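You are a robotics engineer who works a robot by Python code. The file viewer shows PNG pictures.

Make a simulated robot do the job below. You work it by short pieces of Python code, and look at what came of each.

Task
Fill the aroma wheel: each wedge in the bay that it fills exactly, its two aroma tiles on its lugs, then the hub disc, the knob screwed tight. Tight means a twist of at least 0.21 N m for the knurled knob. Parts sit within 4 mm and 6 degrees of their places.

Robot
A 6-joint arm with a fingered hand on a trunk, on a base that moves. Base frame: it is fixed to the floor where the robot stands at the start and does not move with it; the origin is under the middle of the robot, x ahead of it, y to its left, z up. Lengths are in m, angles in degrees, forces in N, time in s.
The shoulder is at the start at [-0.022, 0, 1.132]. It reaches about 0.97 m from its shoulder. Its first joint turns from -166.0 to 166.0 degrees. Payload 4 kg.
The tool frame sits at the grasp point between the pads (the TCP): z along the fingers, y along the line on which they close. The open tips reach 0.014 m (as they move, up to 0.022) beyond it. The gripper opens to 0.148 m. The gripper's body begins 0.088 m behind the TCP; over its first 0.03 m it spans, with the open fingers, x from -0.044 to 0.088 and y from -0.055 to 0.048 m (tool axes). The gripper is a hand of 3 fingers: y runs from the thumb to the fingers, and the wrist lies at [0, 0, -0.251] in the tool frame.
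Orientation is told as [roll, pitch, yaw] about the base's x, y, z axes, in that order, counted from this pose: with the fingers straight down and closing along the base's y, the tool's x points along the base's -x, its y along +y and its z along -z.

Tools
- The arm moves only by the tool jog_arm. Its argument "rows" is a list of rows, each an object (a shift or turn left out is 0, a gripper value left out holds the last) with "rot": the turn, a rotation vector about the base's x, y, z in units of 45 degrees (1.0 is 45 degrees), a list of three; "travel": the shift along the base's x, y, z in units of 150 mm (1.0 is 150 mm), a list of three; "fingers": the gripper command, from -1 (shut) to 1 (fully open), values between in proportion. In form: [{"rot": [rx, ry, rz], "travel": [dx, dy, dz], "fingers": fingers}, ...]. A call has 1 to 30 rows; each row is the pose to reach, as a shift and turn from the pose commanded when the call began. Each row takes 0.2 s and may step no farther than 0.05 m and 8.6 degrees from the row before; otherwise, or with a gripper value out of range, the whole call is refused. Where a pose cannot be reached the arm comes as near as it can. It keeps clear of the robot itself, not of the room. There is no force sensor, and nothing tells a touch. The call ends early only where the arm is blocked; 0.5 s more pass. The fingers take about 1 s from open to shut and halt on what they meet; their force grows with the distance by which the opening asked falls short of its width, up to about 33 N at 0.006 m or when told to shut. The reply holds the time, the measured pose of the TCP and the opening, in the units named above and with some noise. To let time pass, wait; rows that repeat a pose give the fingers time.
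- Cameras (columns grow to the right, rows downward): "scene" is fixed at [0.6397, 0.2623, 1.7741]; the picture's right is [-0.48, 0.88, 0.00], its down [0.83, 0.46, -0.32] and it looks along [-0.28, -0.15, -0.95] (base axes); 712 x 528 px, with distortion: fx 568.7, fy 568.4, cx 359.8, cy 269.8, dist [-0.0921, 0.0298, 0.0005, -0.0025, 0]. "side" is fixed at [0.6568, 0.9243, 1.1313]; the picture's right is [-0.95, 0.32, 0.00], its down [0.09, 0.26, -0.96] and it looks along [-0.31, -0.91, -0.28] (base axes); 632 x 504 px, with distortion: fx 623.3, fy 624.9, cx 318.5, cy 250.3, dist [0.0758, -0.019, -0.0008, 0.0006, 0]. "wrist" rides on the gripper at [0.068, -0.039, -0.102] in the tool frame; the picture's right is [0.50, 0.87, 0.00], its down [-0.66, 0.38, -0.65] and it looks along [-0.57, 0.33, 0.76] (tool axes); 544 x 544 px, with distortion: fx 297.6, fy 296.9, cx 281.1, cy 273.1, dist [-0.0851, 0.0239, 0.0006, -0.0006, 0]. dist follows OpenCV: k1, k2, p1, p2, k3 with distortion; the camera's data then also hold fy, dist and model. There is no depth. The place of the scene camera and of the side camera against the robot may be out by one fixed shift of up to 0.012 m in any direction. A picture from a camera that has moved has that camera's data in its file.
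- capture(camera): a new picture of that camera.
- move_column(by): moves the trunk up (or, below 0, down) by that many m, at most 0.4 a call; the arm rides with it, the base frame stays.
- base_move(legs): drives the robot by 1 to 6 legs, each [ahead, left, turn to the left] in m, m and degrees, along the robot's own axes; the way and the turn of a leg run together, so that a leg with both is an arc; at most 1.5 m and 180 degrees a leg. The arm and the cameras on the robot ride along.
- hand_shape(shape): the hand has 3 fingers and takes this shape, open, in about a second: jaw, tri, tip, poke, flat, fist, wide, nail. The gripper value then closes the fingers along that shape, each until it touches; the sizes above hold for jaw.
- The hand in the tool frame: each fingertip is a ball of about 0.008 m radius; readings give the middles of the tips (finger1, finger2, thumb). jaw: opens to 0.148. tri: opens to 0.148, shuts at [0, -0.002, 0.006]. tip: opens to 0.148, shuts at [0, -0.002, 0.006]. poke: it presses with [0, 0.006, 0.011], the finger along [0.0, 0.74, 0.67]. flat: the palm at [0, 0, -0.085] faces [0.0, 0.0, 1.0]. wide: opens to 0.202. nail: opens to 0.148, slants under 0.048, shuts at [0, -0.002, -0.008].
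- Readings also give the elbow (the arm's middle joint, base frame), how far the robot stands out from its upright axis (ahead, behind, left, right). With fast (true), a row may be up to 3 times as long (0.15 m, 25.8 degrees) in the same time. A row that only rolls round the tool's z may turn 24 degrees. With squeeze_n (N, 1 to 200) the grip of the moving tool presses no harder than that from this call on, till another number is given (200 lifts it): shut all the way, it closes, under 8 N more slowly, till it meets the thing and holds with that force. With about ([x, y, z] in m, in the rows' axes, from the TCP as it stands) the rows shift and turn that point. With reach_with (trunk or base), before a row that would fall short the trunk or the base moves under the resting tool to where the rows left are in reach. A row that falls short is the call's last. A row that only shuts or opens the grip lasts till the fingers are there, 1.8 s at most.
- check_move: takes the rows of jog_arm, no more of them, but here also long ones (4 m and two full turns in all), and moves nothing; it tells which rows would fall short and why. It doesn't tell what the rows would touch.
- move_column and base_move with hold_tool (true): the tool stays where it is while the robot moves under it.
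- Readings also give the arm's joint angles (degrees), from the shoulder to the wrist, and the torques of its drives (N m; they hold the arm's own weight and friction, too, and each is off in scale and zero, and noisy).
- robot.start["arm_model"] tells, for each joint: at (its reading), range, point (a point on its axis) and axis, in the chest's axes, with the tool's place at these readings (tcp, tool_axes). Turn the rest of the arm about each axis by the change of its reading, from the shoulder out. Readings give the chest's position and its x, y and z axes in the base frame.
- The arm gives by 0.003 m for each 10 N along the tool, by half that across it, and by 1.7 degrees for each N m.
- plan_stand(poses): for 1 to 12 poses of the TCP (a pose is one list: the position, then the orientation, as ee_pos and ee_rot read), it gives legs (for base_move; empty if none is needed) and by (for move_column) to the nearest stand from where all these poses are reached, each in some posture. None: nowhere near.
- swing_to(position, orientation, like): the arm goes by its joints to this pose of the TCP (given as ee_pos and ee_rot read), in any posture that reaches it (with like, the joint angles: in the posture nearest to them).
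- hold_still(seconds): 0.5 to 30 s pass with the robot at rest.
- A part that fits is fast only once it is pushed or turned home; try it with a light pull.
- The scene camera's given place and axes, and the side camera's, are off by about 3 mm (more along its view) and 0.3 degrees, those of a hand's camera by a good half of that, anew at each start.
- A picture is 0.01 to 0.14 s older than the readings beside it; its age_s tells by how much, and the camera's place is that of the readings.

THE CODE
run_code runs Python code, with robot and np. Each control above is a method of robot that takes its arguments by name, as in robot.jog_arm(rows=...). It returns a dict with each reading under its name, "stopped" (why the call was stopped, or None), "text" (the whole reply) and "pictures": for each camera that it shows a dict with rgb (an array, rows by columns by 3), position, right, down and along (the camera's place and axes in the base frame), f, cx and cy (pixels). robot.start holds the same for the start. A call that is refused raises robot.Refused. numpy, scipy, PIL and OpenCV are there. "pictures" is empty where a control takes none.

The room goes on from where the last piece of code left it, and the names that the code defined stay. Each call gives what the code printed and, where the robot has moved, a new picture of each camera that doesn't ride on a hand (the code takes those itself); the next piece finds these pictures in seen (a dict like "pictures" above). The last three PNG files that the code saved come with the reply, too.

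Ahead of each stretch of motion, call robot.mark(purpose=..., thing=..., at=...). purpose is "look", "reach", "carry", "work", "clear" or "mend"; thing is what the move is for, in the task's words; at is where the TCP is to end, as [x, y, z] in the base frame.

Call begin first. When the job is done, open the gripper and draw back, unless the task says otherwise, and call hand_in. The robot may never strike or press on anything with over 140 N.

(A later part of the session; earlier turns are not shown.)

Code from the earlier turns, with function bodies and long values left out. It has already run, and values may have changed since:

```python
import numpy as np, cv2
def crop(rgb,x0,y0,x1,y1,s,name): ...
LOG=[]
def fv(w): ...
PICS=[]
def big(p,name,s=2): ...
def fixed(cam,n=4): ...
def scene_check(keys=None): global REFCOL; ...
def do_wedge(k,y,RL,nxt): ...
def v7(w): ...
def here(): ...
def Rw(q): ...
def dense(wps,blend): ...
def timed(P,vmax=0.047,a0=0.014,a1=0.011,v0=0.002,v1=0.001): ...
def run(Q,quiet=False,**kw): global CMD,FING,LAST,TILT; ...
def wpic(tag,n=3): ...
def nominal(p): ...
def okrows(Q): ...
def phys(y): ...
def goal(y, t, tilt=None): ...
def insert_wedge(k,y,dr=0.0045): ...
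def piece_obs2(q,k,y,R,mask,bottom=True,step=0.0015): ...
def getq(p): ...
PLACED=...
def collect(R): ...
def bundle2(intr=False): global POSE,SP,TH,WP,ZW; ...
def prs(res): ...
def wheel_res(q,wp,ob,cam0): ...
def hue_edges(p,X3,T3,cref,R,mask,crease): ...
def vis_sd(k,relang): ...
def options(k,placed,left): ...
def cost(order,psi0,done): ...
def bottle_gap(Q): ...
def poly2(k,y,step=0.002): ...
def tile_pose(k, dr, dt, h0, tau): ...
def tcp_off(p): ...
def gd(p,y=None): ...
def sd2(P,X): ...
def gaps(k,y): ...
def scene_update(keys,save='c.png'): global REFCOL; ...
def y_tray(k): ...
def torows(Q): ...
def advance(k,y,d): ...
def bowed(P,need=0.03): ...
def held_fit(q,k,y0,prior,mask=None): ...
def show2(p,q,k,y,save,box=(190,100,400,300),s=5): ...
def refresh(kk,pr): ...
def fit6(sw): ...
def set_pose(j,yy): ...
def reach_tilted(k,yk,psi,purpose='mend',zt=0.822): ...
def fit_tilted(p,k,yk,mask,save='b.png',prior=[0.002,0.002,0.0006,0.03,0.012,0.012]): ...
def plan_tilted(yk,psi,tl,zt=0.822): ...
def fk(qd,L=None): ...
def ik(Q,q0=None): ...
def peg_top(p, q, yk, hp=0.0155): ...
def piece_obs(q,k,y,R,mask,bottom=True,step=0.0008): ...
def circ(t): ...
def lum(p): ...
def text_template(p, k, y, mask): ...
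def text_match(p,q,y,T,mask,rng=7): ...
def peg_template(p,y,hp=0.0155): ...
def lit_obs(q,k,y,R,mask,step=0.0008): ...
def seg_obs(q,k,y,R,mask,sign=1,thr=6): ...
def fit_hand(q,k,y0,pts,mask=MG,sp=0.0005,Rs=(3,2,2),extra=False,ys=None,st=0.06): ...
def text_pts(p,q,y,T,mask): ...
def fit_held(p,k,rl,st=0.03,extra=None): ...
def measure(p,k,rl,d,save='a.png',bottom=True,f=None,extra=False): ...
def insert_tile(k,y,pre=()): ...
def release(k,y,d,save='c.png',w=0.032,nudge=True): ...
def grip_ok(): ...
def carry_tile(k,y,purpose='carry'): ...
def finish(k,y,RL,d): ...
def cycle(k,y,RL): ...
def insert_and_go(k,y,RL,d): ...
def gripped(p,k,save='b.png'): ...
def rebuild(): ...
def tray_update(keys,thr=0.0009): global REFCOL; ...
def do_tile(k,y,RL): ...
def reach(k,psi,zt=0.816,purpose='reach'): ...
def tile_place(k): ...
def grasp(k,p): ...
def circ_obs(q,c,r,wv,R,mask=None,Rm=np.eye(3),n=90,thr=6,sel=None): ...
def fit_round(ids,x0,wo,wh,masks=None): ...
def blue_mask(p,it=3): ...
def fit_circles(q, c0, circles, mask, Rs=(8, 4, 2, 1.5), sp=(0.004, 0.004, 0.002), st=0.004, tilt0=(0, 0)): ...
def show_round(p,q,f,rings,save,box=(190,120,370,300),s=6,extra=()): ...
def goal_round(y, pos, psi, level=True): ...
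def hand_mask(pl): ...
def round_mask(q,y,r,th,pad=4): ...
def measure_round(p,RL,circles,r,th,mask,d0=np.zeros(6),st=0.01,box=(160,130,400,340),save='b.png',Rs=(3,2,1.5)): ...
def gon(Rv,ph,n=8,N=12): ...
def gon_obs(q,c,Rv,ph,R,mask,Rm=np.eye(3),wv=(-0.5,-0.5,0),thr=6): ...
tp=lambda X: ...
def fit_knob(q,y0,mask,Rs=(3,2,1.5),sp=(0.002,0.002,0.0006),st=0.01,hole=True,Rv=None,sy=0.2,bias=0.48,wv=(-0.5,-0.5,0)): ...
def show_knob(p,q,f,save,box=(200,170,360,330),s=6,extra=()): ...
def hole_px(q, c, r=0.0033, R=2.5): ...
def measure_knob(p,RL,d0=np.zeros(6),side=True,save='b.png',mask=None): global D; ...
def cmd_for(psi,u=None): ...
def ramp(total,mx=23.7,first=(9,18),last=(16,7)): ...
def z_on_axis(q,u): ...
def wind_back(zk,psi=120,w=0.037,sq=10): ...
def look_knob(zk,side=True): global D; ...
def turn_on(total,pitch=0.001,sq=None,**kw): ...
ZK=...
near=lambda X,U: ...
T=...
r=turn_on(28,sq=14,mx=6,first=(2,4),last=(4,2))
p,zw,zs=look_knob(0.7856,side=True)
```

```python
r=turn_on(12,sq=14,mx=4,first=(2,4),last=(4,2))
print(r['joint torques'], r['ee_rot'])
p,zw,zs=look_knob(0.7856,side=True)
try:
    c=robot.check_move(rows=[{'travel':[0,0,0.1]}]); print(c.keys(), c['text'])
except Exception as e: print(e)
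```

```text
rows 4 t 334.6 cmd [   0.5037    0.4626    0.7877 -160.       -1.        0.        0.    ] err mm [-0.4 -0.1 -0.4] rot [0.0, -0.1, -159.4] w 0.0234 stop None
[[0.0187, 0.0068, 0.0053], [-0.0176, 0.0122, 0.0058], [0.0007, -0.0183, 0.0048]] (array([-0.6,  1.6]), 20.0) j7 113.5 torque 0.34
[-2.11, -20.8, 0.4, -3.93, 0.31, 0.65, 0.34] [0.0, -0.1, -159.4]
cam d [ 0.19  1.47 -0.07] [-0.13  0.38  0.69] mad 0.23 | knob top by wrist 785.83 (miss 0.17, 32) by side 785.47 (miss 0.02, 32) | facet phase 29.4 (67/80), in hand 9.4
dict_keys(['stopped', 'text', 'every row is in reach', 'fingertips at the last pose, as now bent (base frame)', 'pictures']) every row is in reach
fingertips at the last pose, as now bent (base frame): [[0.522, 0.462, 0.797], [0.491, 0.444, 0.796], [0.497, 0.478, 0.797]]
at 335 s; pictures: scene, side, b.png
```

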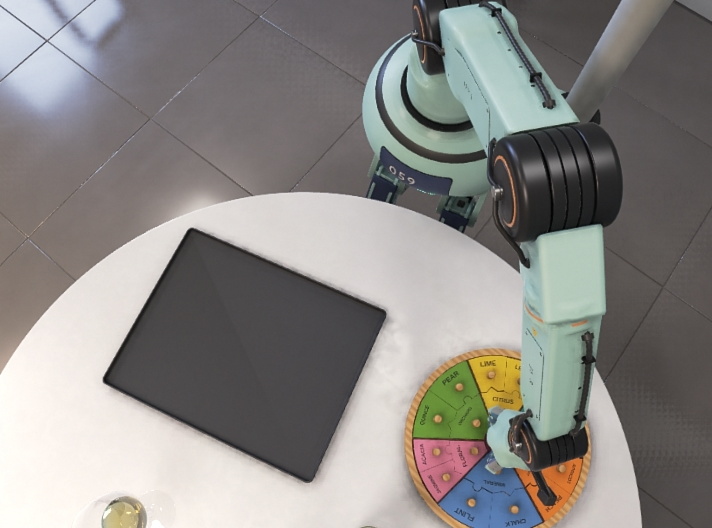

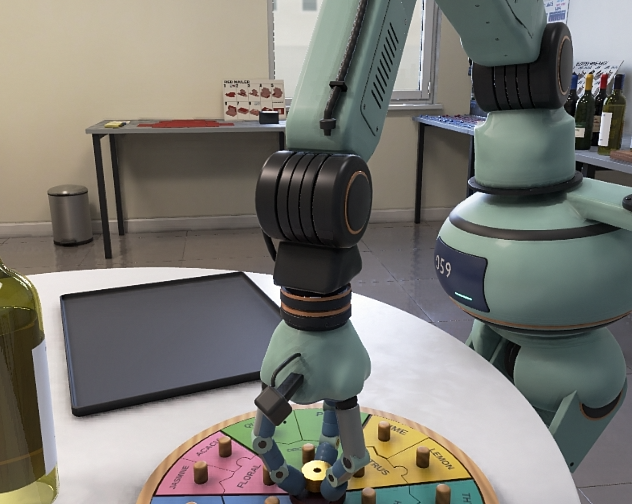

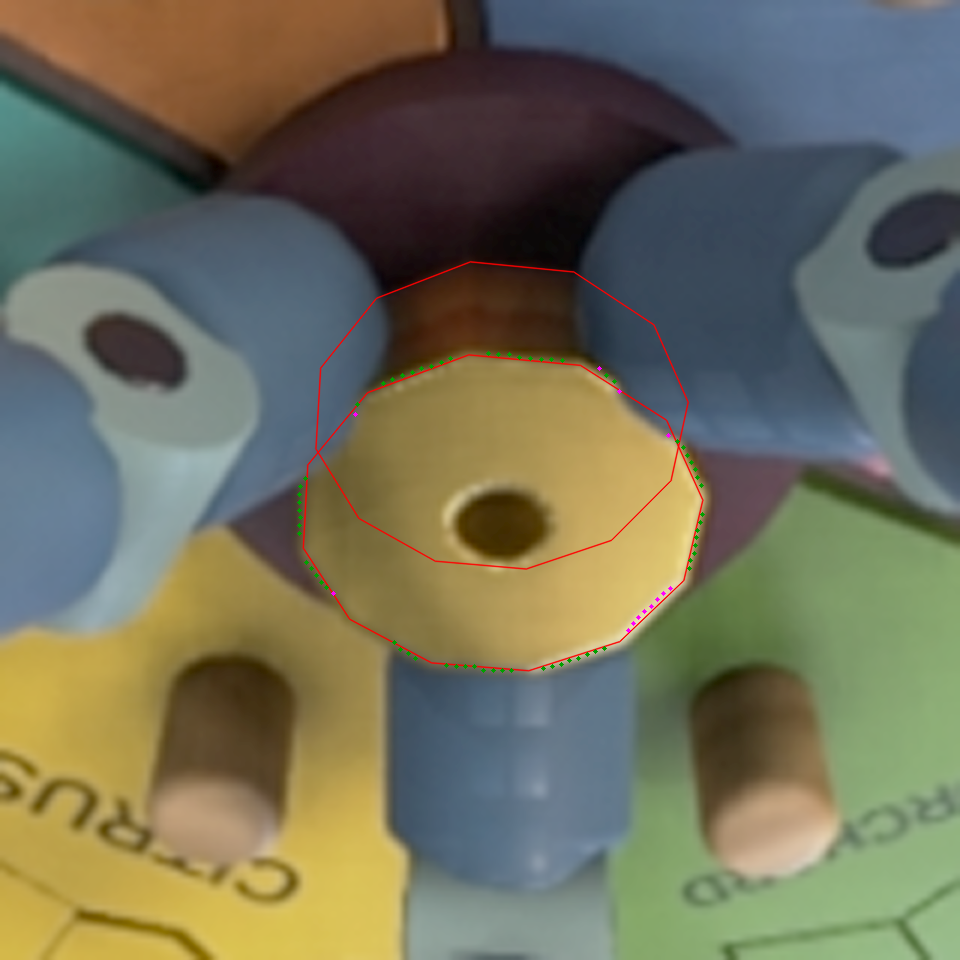

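```python
for r_ in LOG[-24:]:
    print(r_['time'],np.round(r_['cmd'][:5],4),'z err %.1f'%((r_['ee_pos'][2]-r_['cmd'][2])*1000),'yaw err %.1f'%((r_['ee_rot'][2]-r_['cmd'][3]+180)%360-180),'tq7',r_['joint torques'][-1],'tq2',r_['joint torques'][1],'tipz',[t[2] for t in r_['fingertips']],'tipy',[t[1] for t in r_['fingertips']])
for p_ in PICS[-16:]:
    print(p_['tag'],p_['read']['time'],np.round(p_['cmd'][:4],4),p_.get('zk'),p_.get('phase'),p_.get('uw'))
```

```text
266.4 [  0.6942  -0.062    0.7604 -80.      -1.    ] z err 0.0 yaw err 0.3 tq7 -0.05 tq2 -23.94 tipz [0.0068, 0.0063, 0.0057] tipy [0.015, 0.0157, -0.0307]
269.0 [  0.695   -0.0623   0.758  -80.      -1.    ] z err -0.1 yaw err 0.3 tq7 0.0 tq2 -22.42 tipz [0.0046, 0.005, 0.005] tipy [0.0168, 0.0158, -0.0294]
270.1 [  0.695   -0.0623   0.776  -80.      -1.    ] z err -0.1 yaw err 0.3 tq7 -0.02 tq2 -23.4 tipz [0.0046, 0.005, 0.0043] tipy [0.0168, 0.0158, -0.0285]
273.7 [   0.5008    0.4619    0.8001 -100.       -1.    ] z err -0.5 yaw err 0.1 tq7 -0.08 tq2 -22.3 tipz [0.006, 0.005, 0.0049] tipy [0.016, 0.0158, -0.0287]
274.8 [   0.502     0.4619    0.7931 -100.       -1.    ] z err 0.5 yaw err 0.1 tq7 -0.05 tq2 -21.52 tipz [0.0047, 0.0052, 0.0049] tipy [0.0162, 0.0148, -0.0287]
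276.1 [   0.5016    0.4616    0.7774 -100.       -1.    ] z err 0.9 yaw err 0.1 tq7 -0.05 tq2 -20.69 tipz [0.0051, 0.0042, 0.0049] tipy [0.0165, 0.0163, -0.0287]
277.4 [   0.5016    0.4616    0.7774 -100.       -0.1351] z err 1.0 yaw err 0.1 tq7 -0.02 tq2 -21.53 tipz [0.0052, 0.005, 0.0056] tipy [0.0209, 0.0228, -0.0403]
282.3 [ 0.6966 -0.1225  0.779  34.     -0.3784] z err -0.2 yaw err 0.1 tq7 -0.05 tq2 -24.88 tipz [0.0063, 0.006, 0.0055] tipy [0.0161, 0.0151, -0.0305]
284.5 [ 0.6958 -0.1215  0.761  34.     -1.    ] z err -0.3 yaw err -0.1 tq7 0.01 tq2 -24.73 tipz [0.0065, 0.006, 0.0056] tipy [0.0107, 0.0109, -0.0193]
288.5 [  0.5036   0.4623   0.8014 112.      -1.    ] z err -0.5 yaw err 0.0 tq7 -0.08 tq2 -22.11 tipz [0.0042, 0.0061, 0.0056] tipy [0.0103, 0.0101, -0.0193]
289.6 [  0.5045   0.4617   0.7959 112.      -1.    ] z err 0.4 yaw err 0.0 tq7 -0.07 tq2 -22.0 tipz [0.0042, 0.0061, 0.0056] tipy [0.0103, 0.0101, -0.0193]
290.3 [  0.504    0.4617   0.7937 112.      -1.    ] z err 0.4 yaw err 0.0 tq7 -0.02 tq2 -21.59 tipz [0.0042, 0.0061, 0.0056] tipy [0.0103, 0.0101, -0.0193]
291.2 [  0.5036   0.4617   0.7897 112.      -1.    ] z err 1.7 yaw err 0.0 tq7 -0.1 tq2 -20.19 tipz [0.0052, 0.0061, 0.0056] tipy [0.0095, 0.0101, -0.0193]
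294.7 [   0.5041    0.4621    0.7897 -200.       -1.    ] z err 0.3 yaw err -0.2 tq7 -0.02 tq2 -20.42 tipz [0.0052, 0.0061, 0.0056] tipy [0.0095, 0.0101, -0.0193]
300.2 [  0.504    0.4615   0.7905 120.      -1.    ] z err -0.6 yaw err 0.0 tq7 -0.08 tq2 -21.91 tipz [0.0056, 0.0061, 0.0056] tipy [0.0105, 0.0099, -0.0193]
304.3 [   0.5041    0.462     0.7896 -212.       -1.    ] z err -0.1 yaw err -0.1 tq7 -0.07 tq2 -23.58 tipz [0.006, 0.0061, 0.0056] tipy [0.0093, 0.0099, -0.0193]
309.8 [  0.504    0.4615   0.7896 120.      -1.    ] z err 1.2 yaw err -0.2 tq7 -0.04 tq2 -20.61 tipz [0.0065, 0.0061, 0.0058] tipy [0.0099, 0.0099, -0.0197]
313.5 [   0.5041    0.462     0.7887 -212.       -1.    ] z err 1.2 yaw err -0.0 tq7 -0.03 tq2 -23.48 tipz [0.0052, 0.0057, 0.0057] tipy [0.0097, 0.0097, -0.019]
319.1 [  0.504    0.4615   0.7887 120.      -1.    ] z err 1.1 yaw err -0.1 tq7 -0.12 tq2 -22.55 tipz [0.0052, 0.0062, 0.0057] tipy [0.0097, 0.011, -0.019]
322.7 [   0.5041    0.462     0.7878 -212.       -1.    ] z err -0.2 yaw err -0.0 tq7 -0.08 tq2 -22.96 tipz [0.0052, 0.0059, 0.0057] tipy [0.0097, 0.0096, -0.019]
329.0 [  0.504    0.4615   0.7878 120.      -1.    ] z err -0.6 yaw err 0.0 tq7 -0.08 tq2 -20.64 tipz [0.0052, 0.0059, 0.0057] tipy [0.0097, 0.0096, -0.019]
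331.9 [   0.5031    0.4627    0.7877 -120.       -1.    ] z err -0.2 yaw err 0.1 tq7 0.25 tq2 -21.26 tipz [0.005, 0.0063, 0.0056] tipy [0.0049, 0.0113, -0.0185]
333.6 [   0.5035    0.4627    0.7877 -148.       -1.    ] z err -0.4 yaw err 0.6 tq7 0.34 tq2 -21.06 tipz [0.0051, 0.0062, 0.0048] tipy [0.0055, 0.0123, -0.0183]
334.6 [   0.5037    0.4626    0.7877 -160.       -1.    ] z err -0.4 yaw err 0.6 tq7 0.34 tq2 -20.8 tipz [0.0053, 0.0058, 0.0048] tipy [0.0068, 0.0122, -0.0183]
hover knob 288.5 [  0.5036   0.4623   0.8014 112.    ] None None [282.452  255.1002]
in knob 289.6 [  0.5045   0.4617   0.7959 112.    ] None None [282.0127 254.8017]
in knob 290.3 [  0.504    0.4617   0.7937 112.    ] None None [282.0141 254.737 ]
in knob 291.2 [  0.5036   0.4617   0.7897 112.    ] None None [282.3779 256.2187]
in knob 294.7 [   0.5041    0.4621    0.7897 -200.    ] None None [282.0798 256.105 ]
in knob 300.2 [  0.504    0.4615   0.7905 120.    ] 0.7886341744343686 10.333141100672908 [282.2276 256.5477]
in knob 304.3 [   0.5041    0.462     0.7896 -212.    ] 0.7877785754180536 7.645012687508906 [281.5417 257.1103]
in knob 309.8 [  0.504    0.4615   0.7896 120.    ] 0.7877017580093427 8.532216652124333 [282.0594 254.6595]
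in knob 313.5 [   0.5041    0.462     0.7887 -212.    ] 0.7869180844423426 8.74073073827 [283.1554 255.0132]
in knob 319.1 [  0.504    0.4615   0.7887 120.    ] 0.7867858610126975 8.049095776572392 [281.0209 255.7266]
in knob 322.7 [   0.5041    0.462     0.7878 -212.    ] 0.78597429665238 6.61447565662623 [281.2269 255.361 ]
in knob 329.0 [  0.504    0.4615   0.7878 120.    ] 0.7859042453442764 3.9344226200289714 [281.4072 256.8151]
in knob 331.9 [   0.5031    0.4627    0.7877 -120.    ] 0.7856516728129638 9.345677614968249 [283.1297 255.8578]
in knob 331.9 [   0.5031    0.4627    0.7877 -120.    ] 0.7856592962828562 7.511566733915841 [283.1892 255.7808]
in knob 333.6 [   0.5035    0.4627    0.7877 -148.    ] 0.7857654778809791 11.312540968218924 [282.9914 256.8153]
in knob 334.6 [   0.5037    0.4626    0.7877 -160.    ] 0.7858259718615075 -0.5977292583421191 [283.1939 257.0577]
at 335 s; pictures: none, as the robot has not moved
```

```python
h=here(); G0=h.copy(); G0[4]=fv(0.037); G1=G0.copy(); G1[2]=0.7899; G2=G1.copy(); G2[4]=-1
Q=np.array([G0,G1,G2]); okrows(Q)
robot.mark(purpose='work',thing='knurled knob',at=[float(v) for v in G2[:3]])
r=run(Q,squeeze_n=14); print(r['fingertips'],circ(r['fingertips']),'torque',r['joint torques'][-1])
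p,zw,zs=look_knob(0.7856,side=True)
```

```text
rows 3 t 337.0 cmd [   0.5037    0.4626    0.7899 -160.       -1.        0.        0.    ] err mm [-0.7 -0.  -0.4] rot [0.1, -0.2, -160.0] w 0.023 stop None
[[0.0169, 0.0105, 0.0064], [-0.0168, 0.0099, 0.0057], [-0.0005, -0.0182, 0.0065]] (array([0.2, 1. ]), 19.2) torque -0.07
cam d [-0.25  0.   -0.05] [-0.15  0.35  0.16] mad 0.20 | knob top by wrist 785.85 (miss 0.11, 32) by side 785.48 (miss 0.03, 32) | facet phase 29.5 (59/75), in hand 9.5
at 337 s; pictures: scene, side, b.png
```

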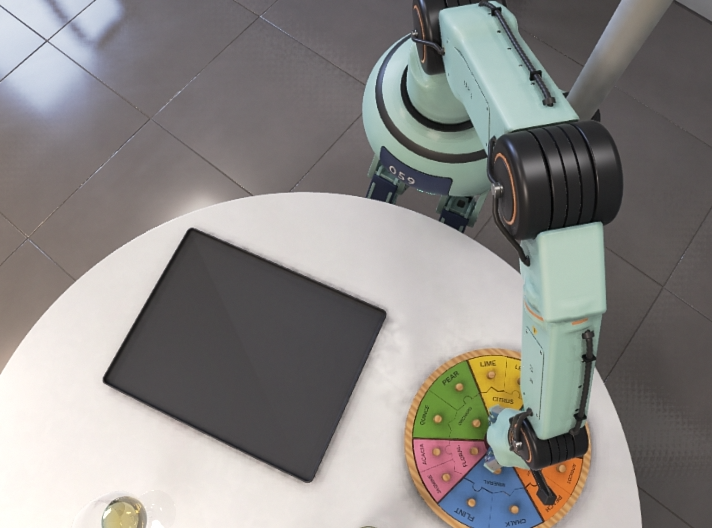

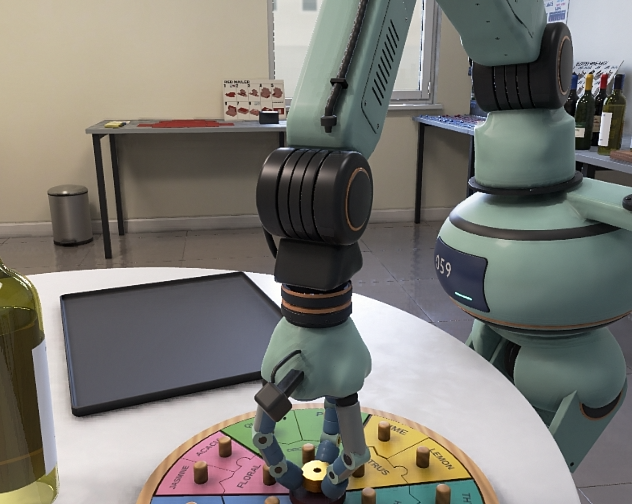

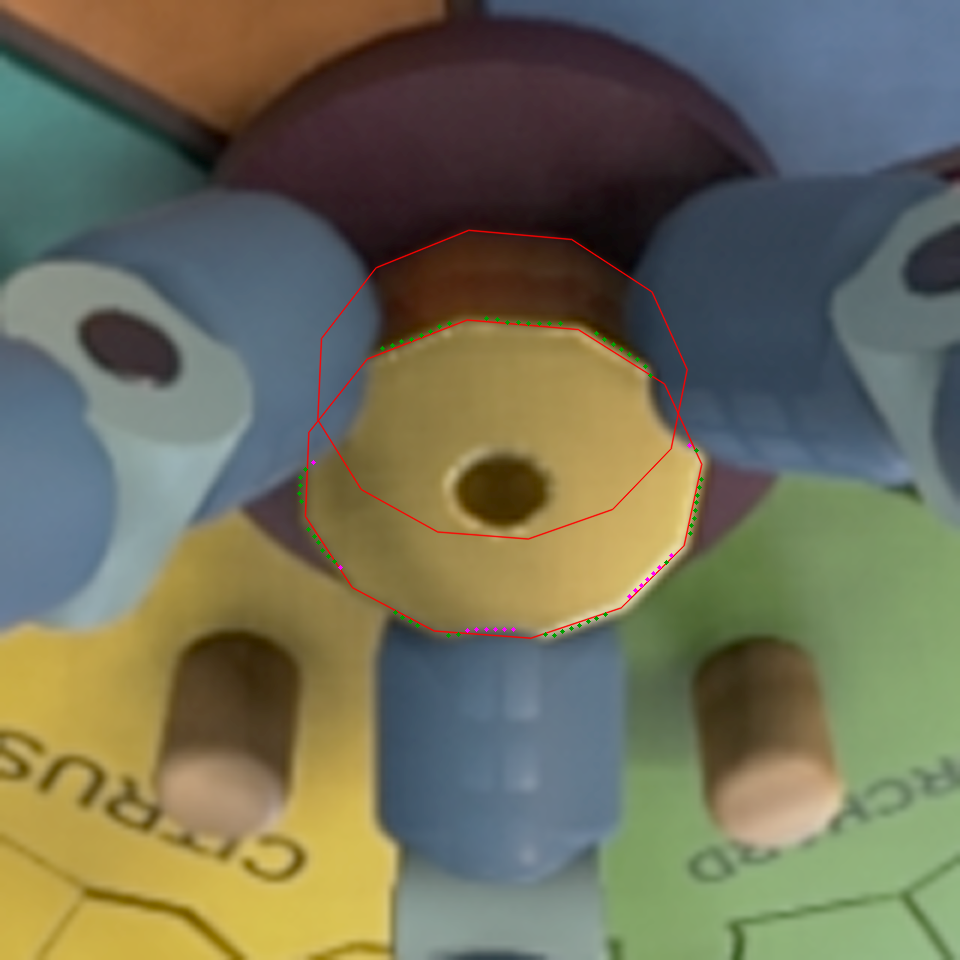

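```python
r=turn_on(15,sq=14,mx=5,first=(3,5),last=(4.5,2.5))
print(r['joint torques'], r['ee_rot'])
p,zw,zs=look_knob(0.7856,side=True)
```

```text
rows 4 t 338.5 cmd [   0.5039    0.4625    0.7899 -175.       -1.        0.        0.    ] err mm [-2.6 -0.9  0. ] rot [0.0, -0.2, -174.6] w 0.0234 stop None
[[0.0191, 0.0068, 0.006], [-0.0149, 0.0119, 0.0061], [-0.0006, -0.0193, 0.0062]] (array([0.7, 0.2]), 19.5) j7 128.8 torque 0.13
[0.2, -22.99, 0.14, -6.32, -0.55, -0.48, 0.13] [0.0, -0.2, -174.6]
cam d [-1.79  0.52 -0.32] [-0.13  0.4   0.5 ] mad 0.20 | knob top by wrist 785.83 (miss 0.04, 32) by side 785.50 (miss 0.09, 32) | facet phase 0.5 (64/72), in hand 25.5
at 339 s; pictures: scene, side, b.png
```

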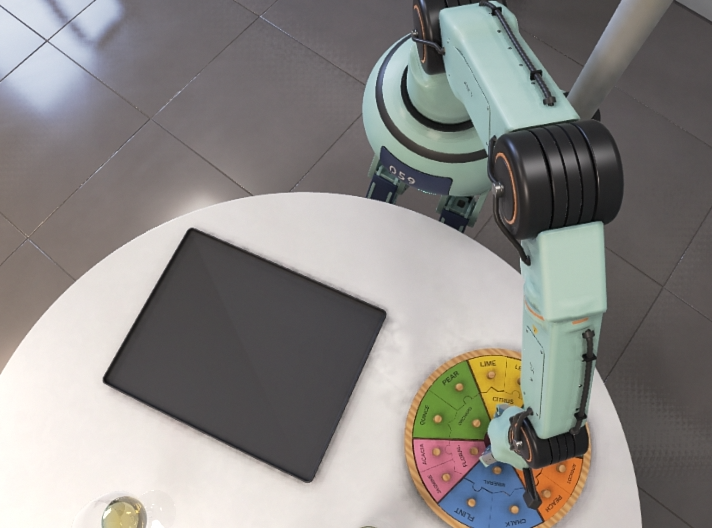

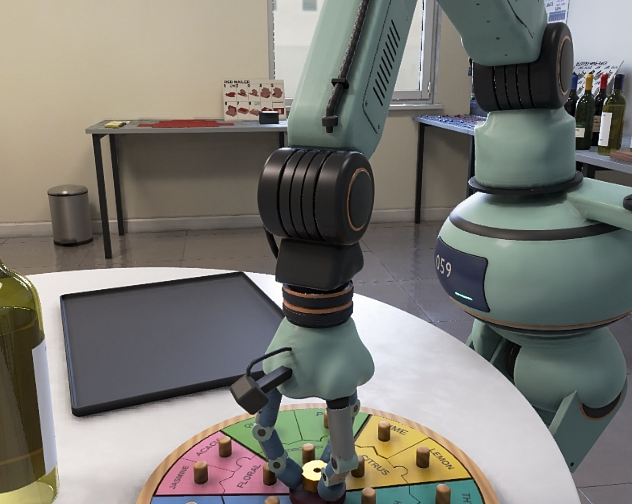

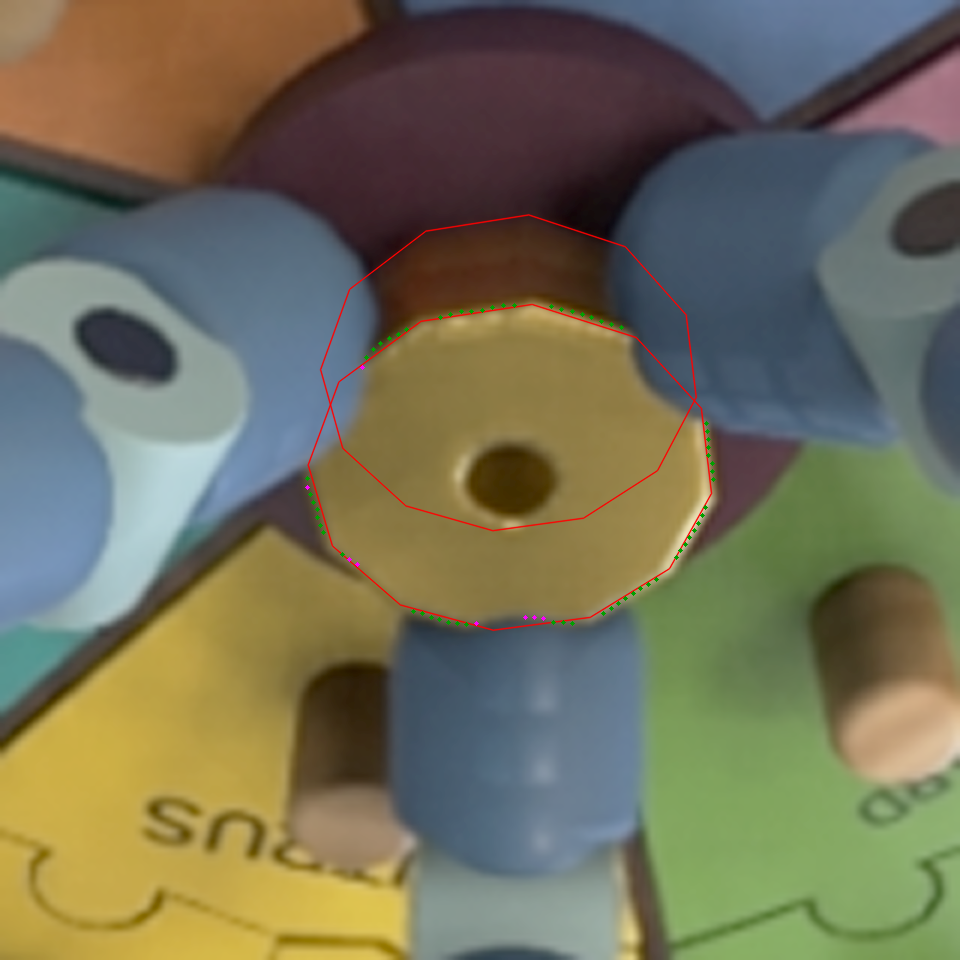

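```python
r=turn_on(20,sq=17,mx=6,first=(3,5),last=(4.5,2.5))
print(r['joint torques'], r['ee_rot'])
p,zw,zs=look_knob(0.7856,side=False)
```

```text
rows 5 t 340.0 cmd [   0.504     0.4622    0.7898 -195.       -1.        0.        0.    ] err mm [-0.  -0.1 -0. ] rot [-0.1, -0.3, 165.6] w 0.0224 stop None
[[0.0168, 0.0048, 0.0054], [-0.0157, 0.0128, 0.006], [0.0001, -0.0183, 0.0052]] (array([-1.5,  0.4]), 18.8) j7 148.2 torque 0.24
[-1.95, -20.69, 0.46, -3.55, 0.22, 0.82, 0.24] [-0.1, -0.3, 165.6]
cam d [ 1.75  0.78 -0.3 ] [0.18 0.47 0.54] mad 0.20 | knob top by wrist 785.67 (miss 0.09, 32) | facet phase 29.8 (51/62), in hand 14.8
at 340 s; pictures: scene, side, b.png
```

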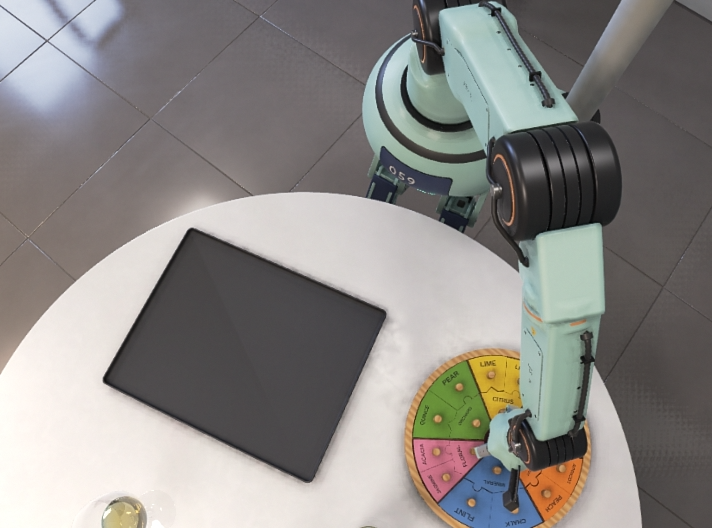

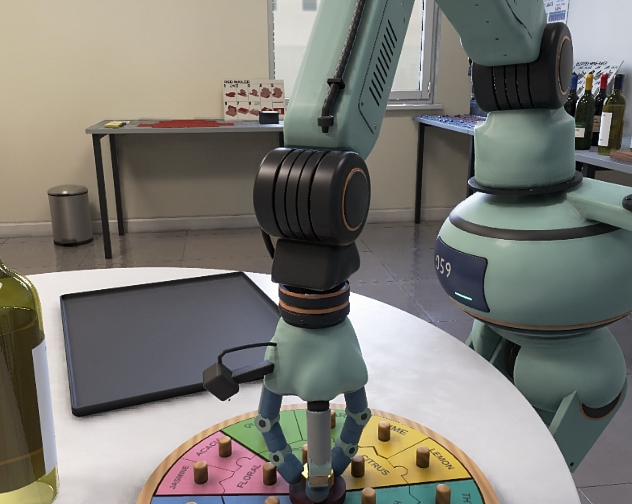

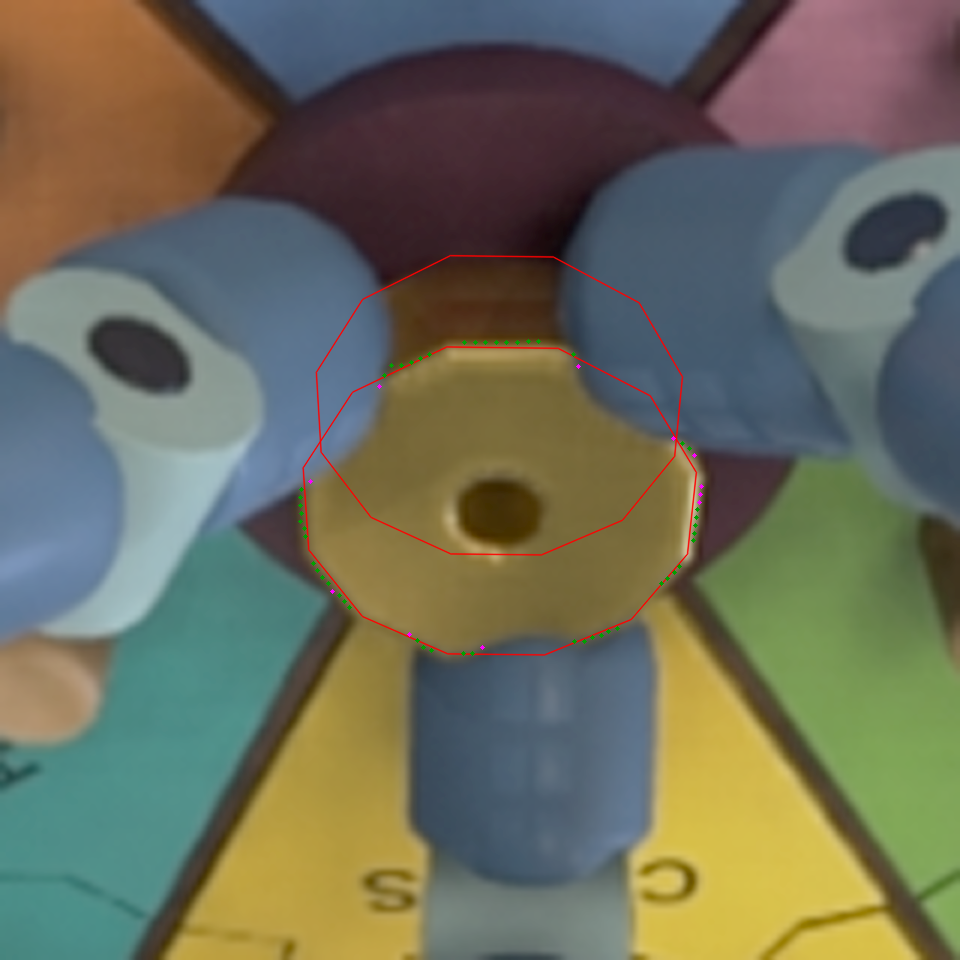

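```python
h=here(); G0=h.copy(); G0[4]=fv(0.037)
U=G0.copy(); U[2]=0.885; U[4]=fv(0.045)
E=np.array([0.44,0.24,0.95,h[3]+15,1,0,0])
Q=np.r_[[G0],timed(dense([G0,U,E],[(0.045,0.07)]))]
print(np.round(Q[:,:5],3)); okrows(Q)
robot.mark(purpose='clear',thing='knurled knob',at=[float(v) for v in E[:3]])
r=run(Q)
out=scene_update(list(PLACED.keys()))
D=fixed('side'); crop(D['rgb'],130,390,510,504,3,'d.png')
p=wpic('final'); big(p,'b.png')
```

```text
[[   0.504    0.462    0.79  -195.      -0.5  ]
 [   0.504    0.462    0.798 -195.      -0.49 ]
 [   0.504    0.462    0.82  -195.      -0.466]
 [   0.504    0.461    0.853 -194.9     -0.419]
 [   0.496    0.436    0.887 -193.216   -0.232]
 [   0.485    0.396    0.904 -190.531    0.023]
 [   0.473    0.354    0.917 -187.727    0.283]
 [   0.461    0.315    0.928 -185.035    0.533]
 [   0.452    0.283    0.937 -182.889    0.732]
 [   0.446    0.26     0.944 -181.335    0.876]
 [   0.442    0.246    0.948 -180.373    0.965]
 [   0.44     0.24     0.95  -180.       1.   ]]
rows 12 t 343.5 cmd [   0.44    0.24    0.95 -180.      1.      0.      0.  ] err mm [ 0.3 -2.3 -0.6] rot [0.0, -0.2, 179.8] w 0.148 stop None
scene stone radial -1.23 tangential -0.98 yaw 0.14 148 151
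scene citrus radial -1.54 tangential 0.44 yaw -0.16 104 104
scene orchard radial 0.25 tangential -0.41 yaw -0.03 152 152
scene floral radial -0.33 tangential -0.09 yaw 0.52 156 157
scene herbal radial -2.03 tangential 0.02 yaw -0.03 19 20
scene mineral radial -1.72 tangential -0.77 yaw -0.18 132 132
scene acacia radial -1.13 tangential -0.18 yaw 0.48 74 74
scene jasmine radial -1.79 tangential -0.08 yaw -0.01 103 103
scene fennel radial -0.79 tangential -0.39 yaw 0.88 93 94
scene thyme radial -1.53 tangential 0.17 yaw -0.03 97 97
scene lemon radial -1.40 tangential -0.00 yaw 0.03 160 160
scene lime radial -0.39 tangential 0.48 yaw 0.96 99 99
scene flint radial 1.16 tangential -1.75 yaw 0.28 111 113
scene chalk radial -1.05 tangential -1.00 yaw -0.14 81 81
scene pear radial 1.86 tangential -0.51 yaw 0.11 177 181
scene quince radial 1.70 tangential 0.55 yaw 0.23 143 143
scene peach radial 1.40 tangential -1.75 yaw -1.06 88 88
scene apricot radial 1.66 tangential -1.28 yaw -0.19 149 149
at 343 s; pictures: scene, side, c.png, d.png, b.png
```

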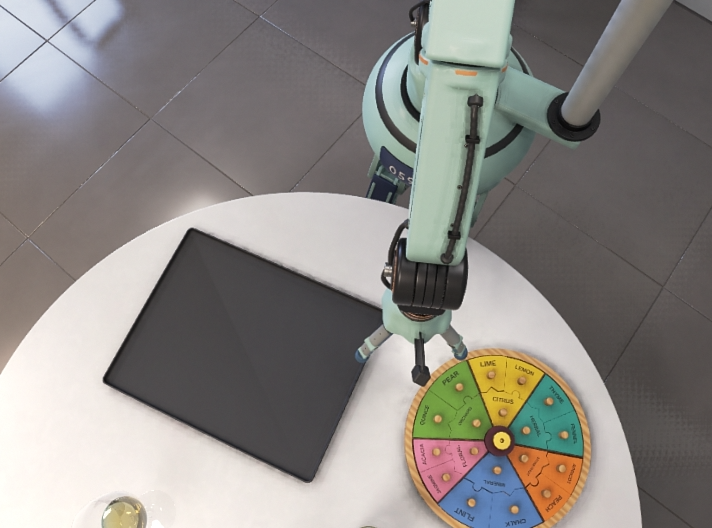

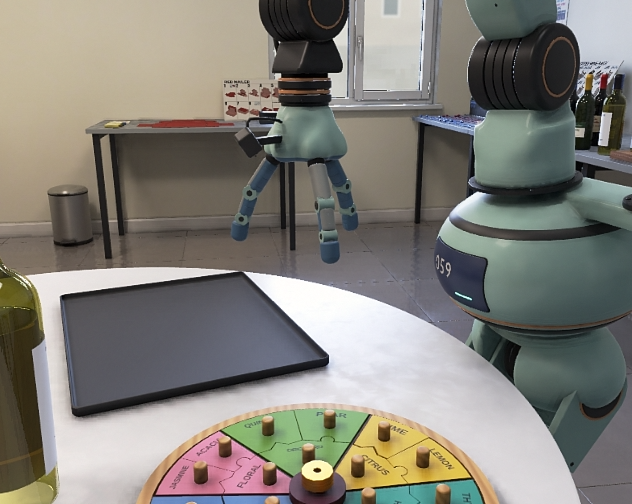

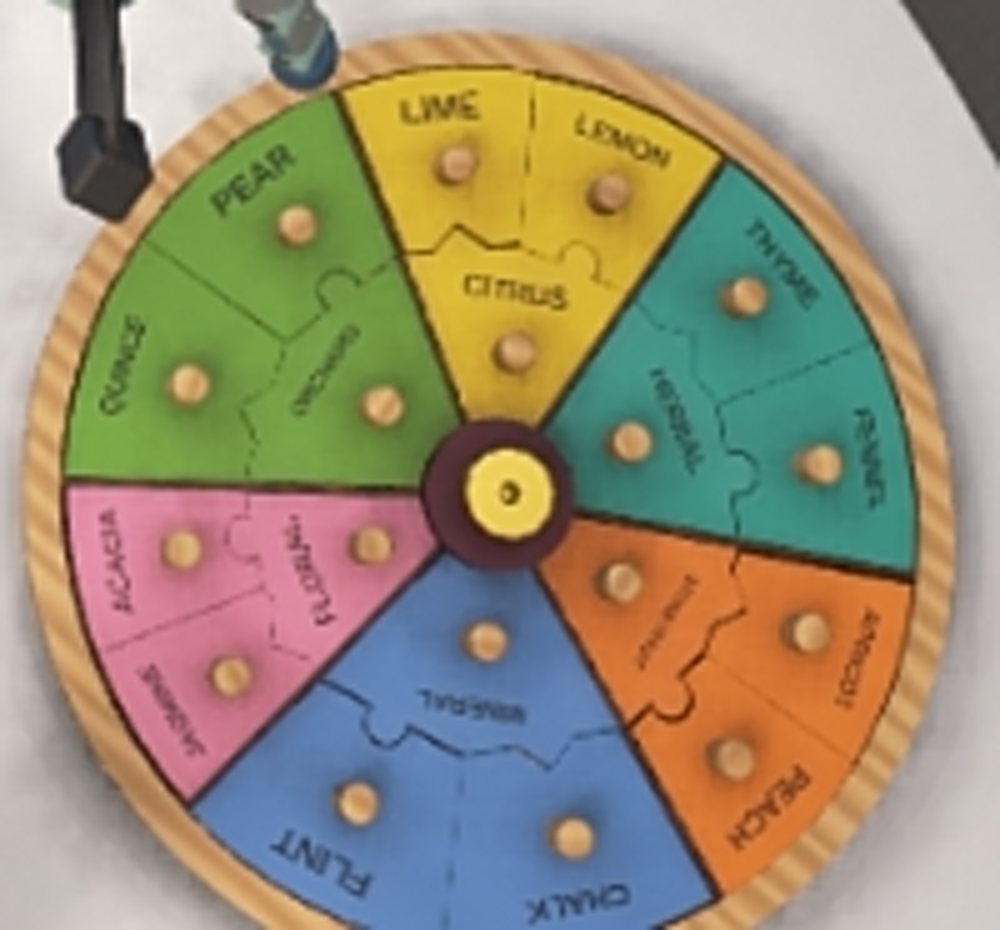

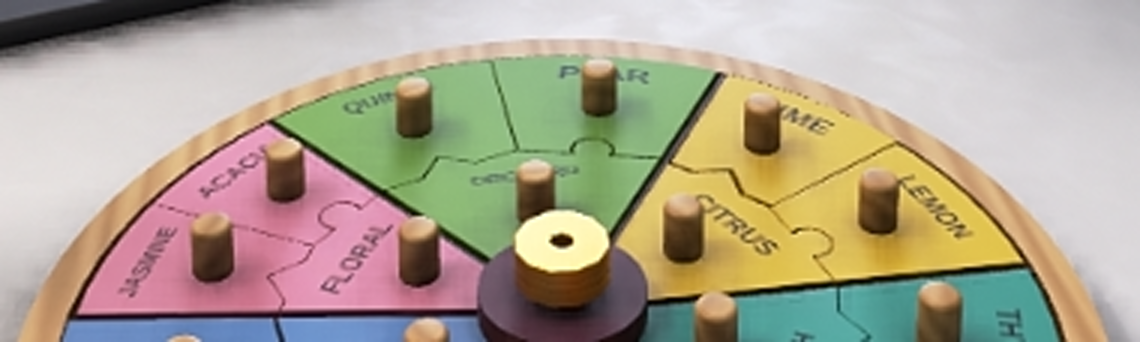

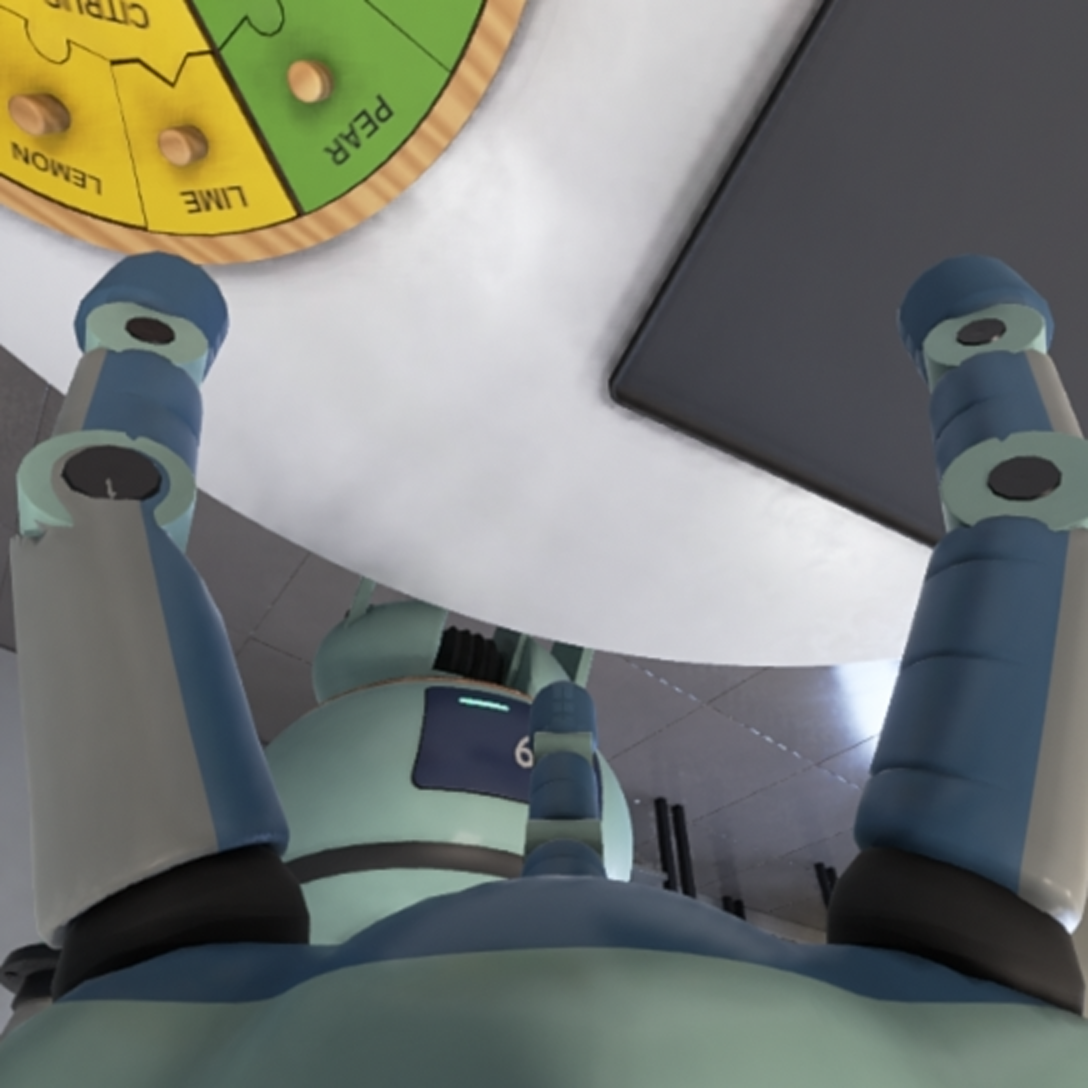

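```python
from PIL import Image
S=fixed('scene'); a=robot.start['pictures']['scene']['rgb']; b=np.clip(S['rgb'],0,255).astype(np.uint8)
Image.fromarray(np.concatenate([a,b],1)).save('e.png')
a2=robot.start['pictures']['side']['rgb']; b2=np.clip(D['rgb'],0,255).astype(np.uint8)
Image.fromarray(np.concatenate([a2,b2],1)).save('f.png')
crop(D['rgb'],280,450,356,504,12,'g.png')
```

```text
at 343 s; pictures: e.png, f.png, g.png
```

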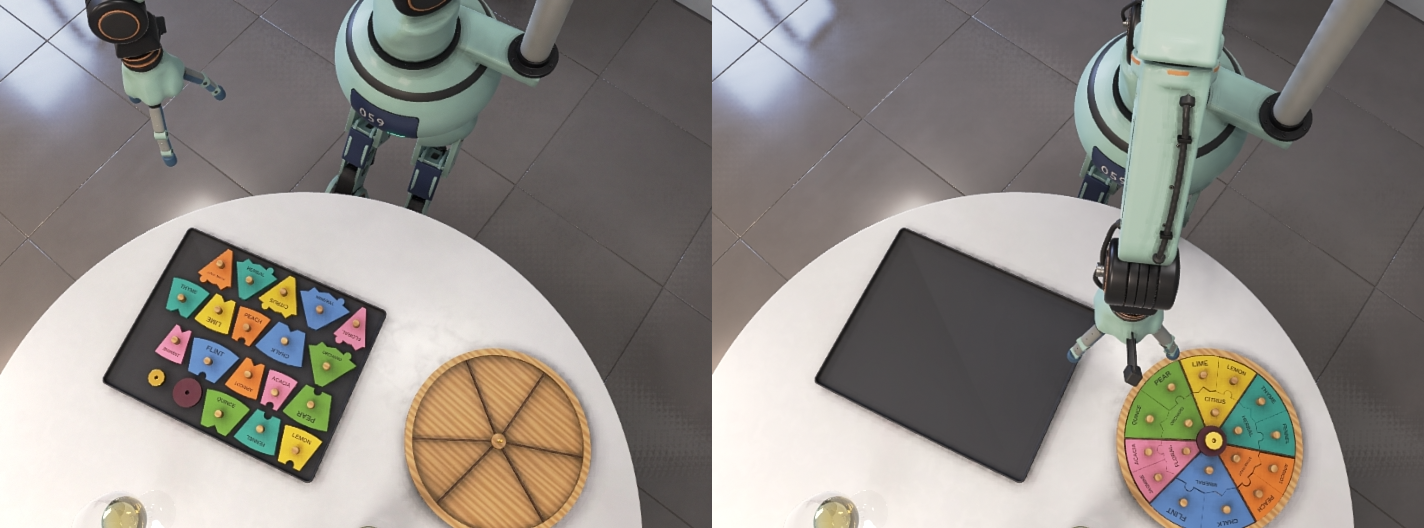

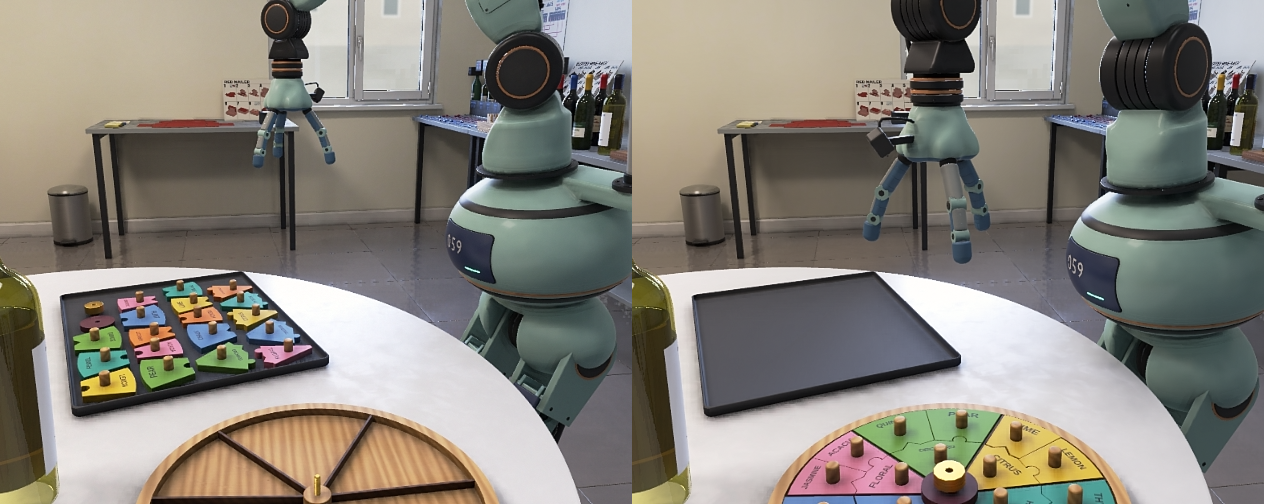

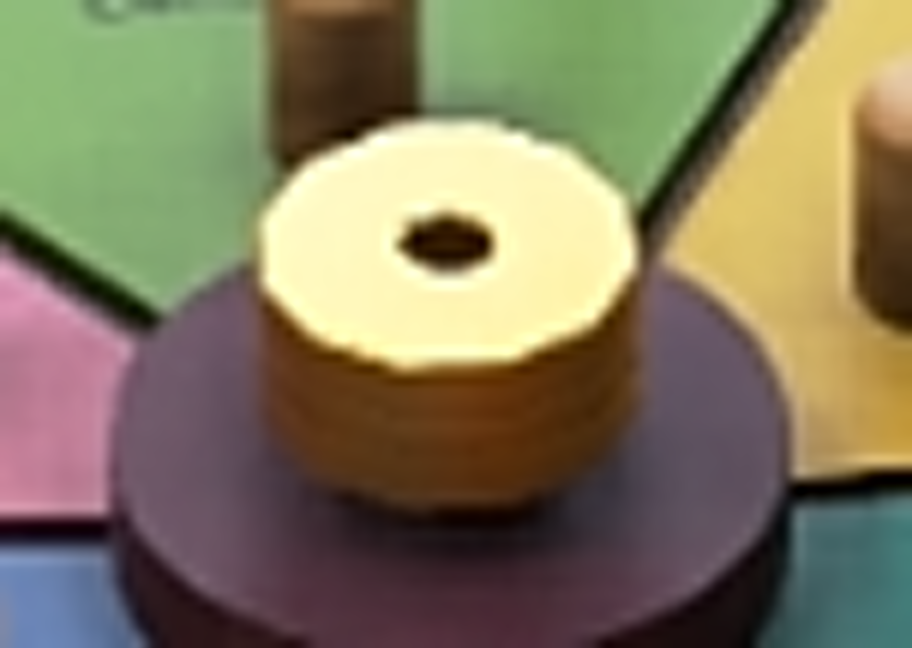

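Request:
hand_in()

```text
Handed in.
```

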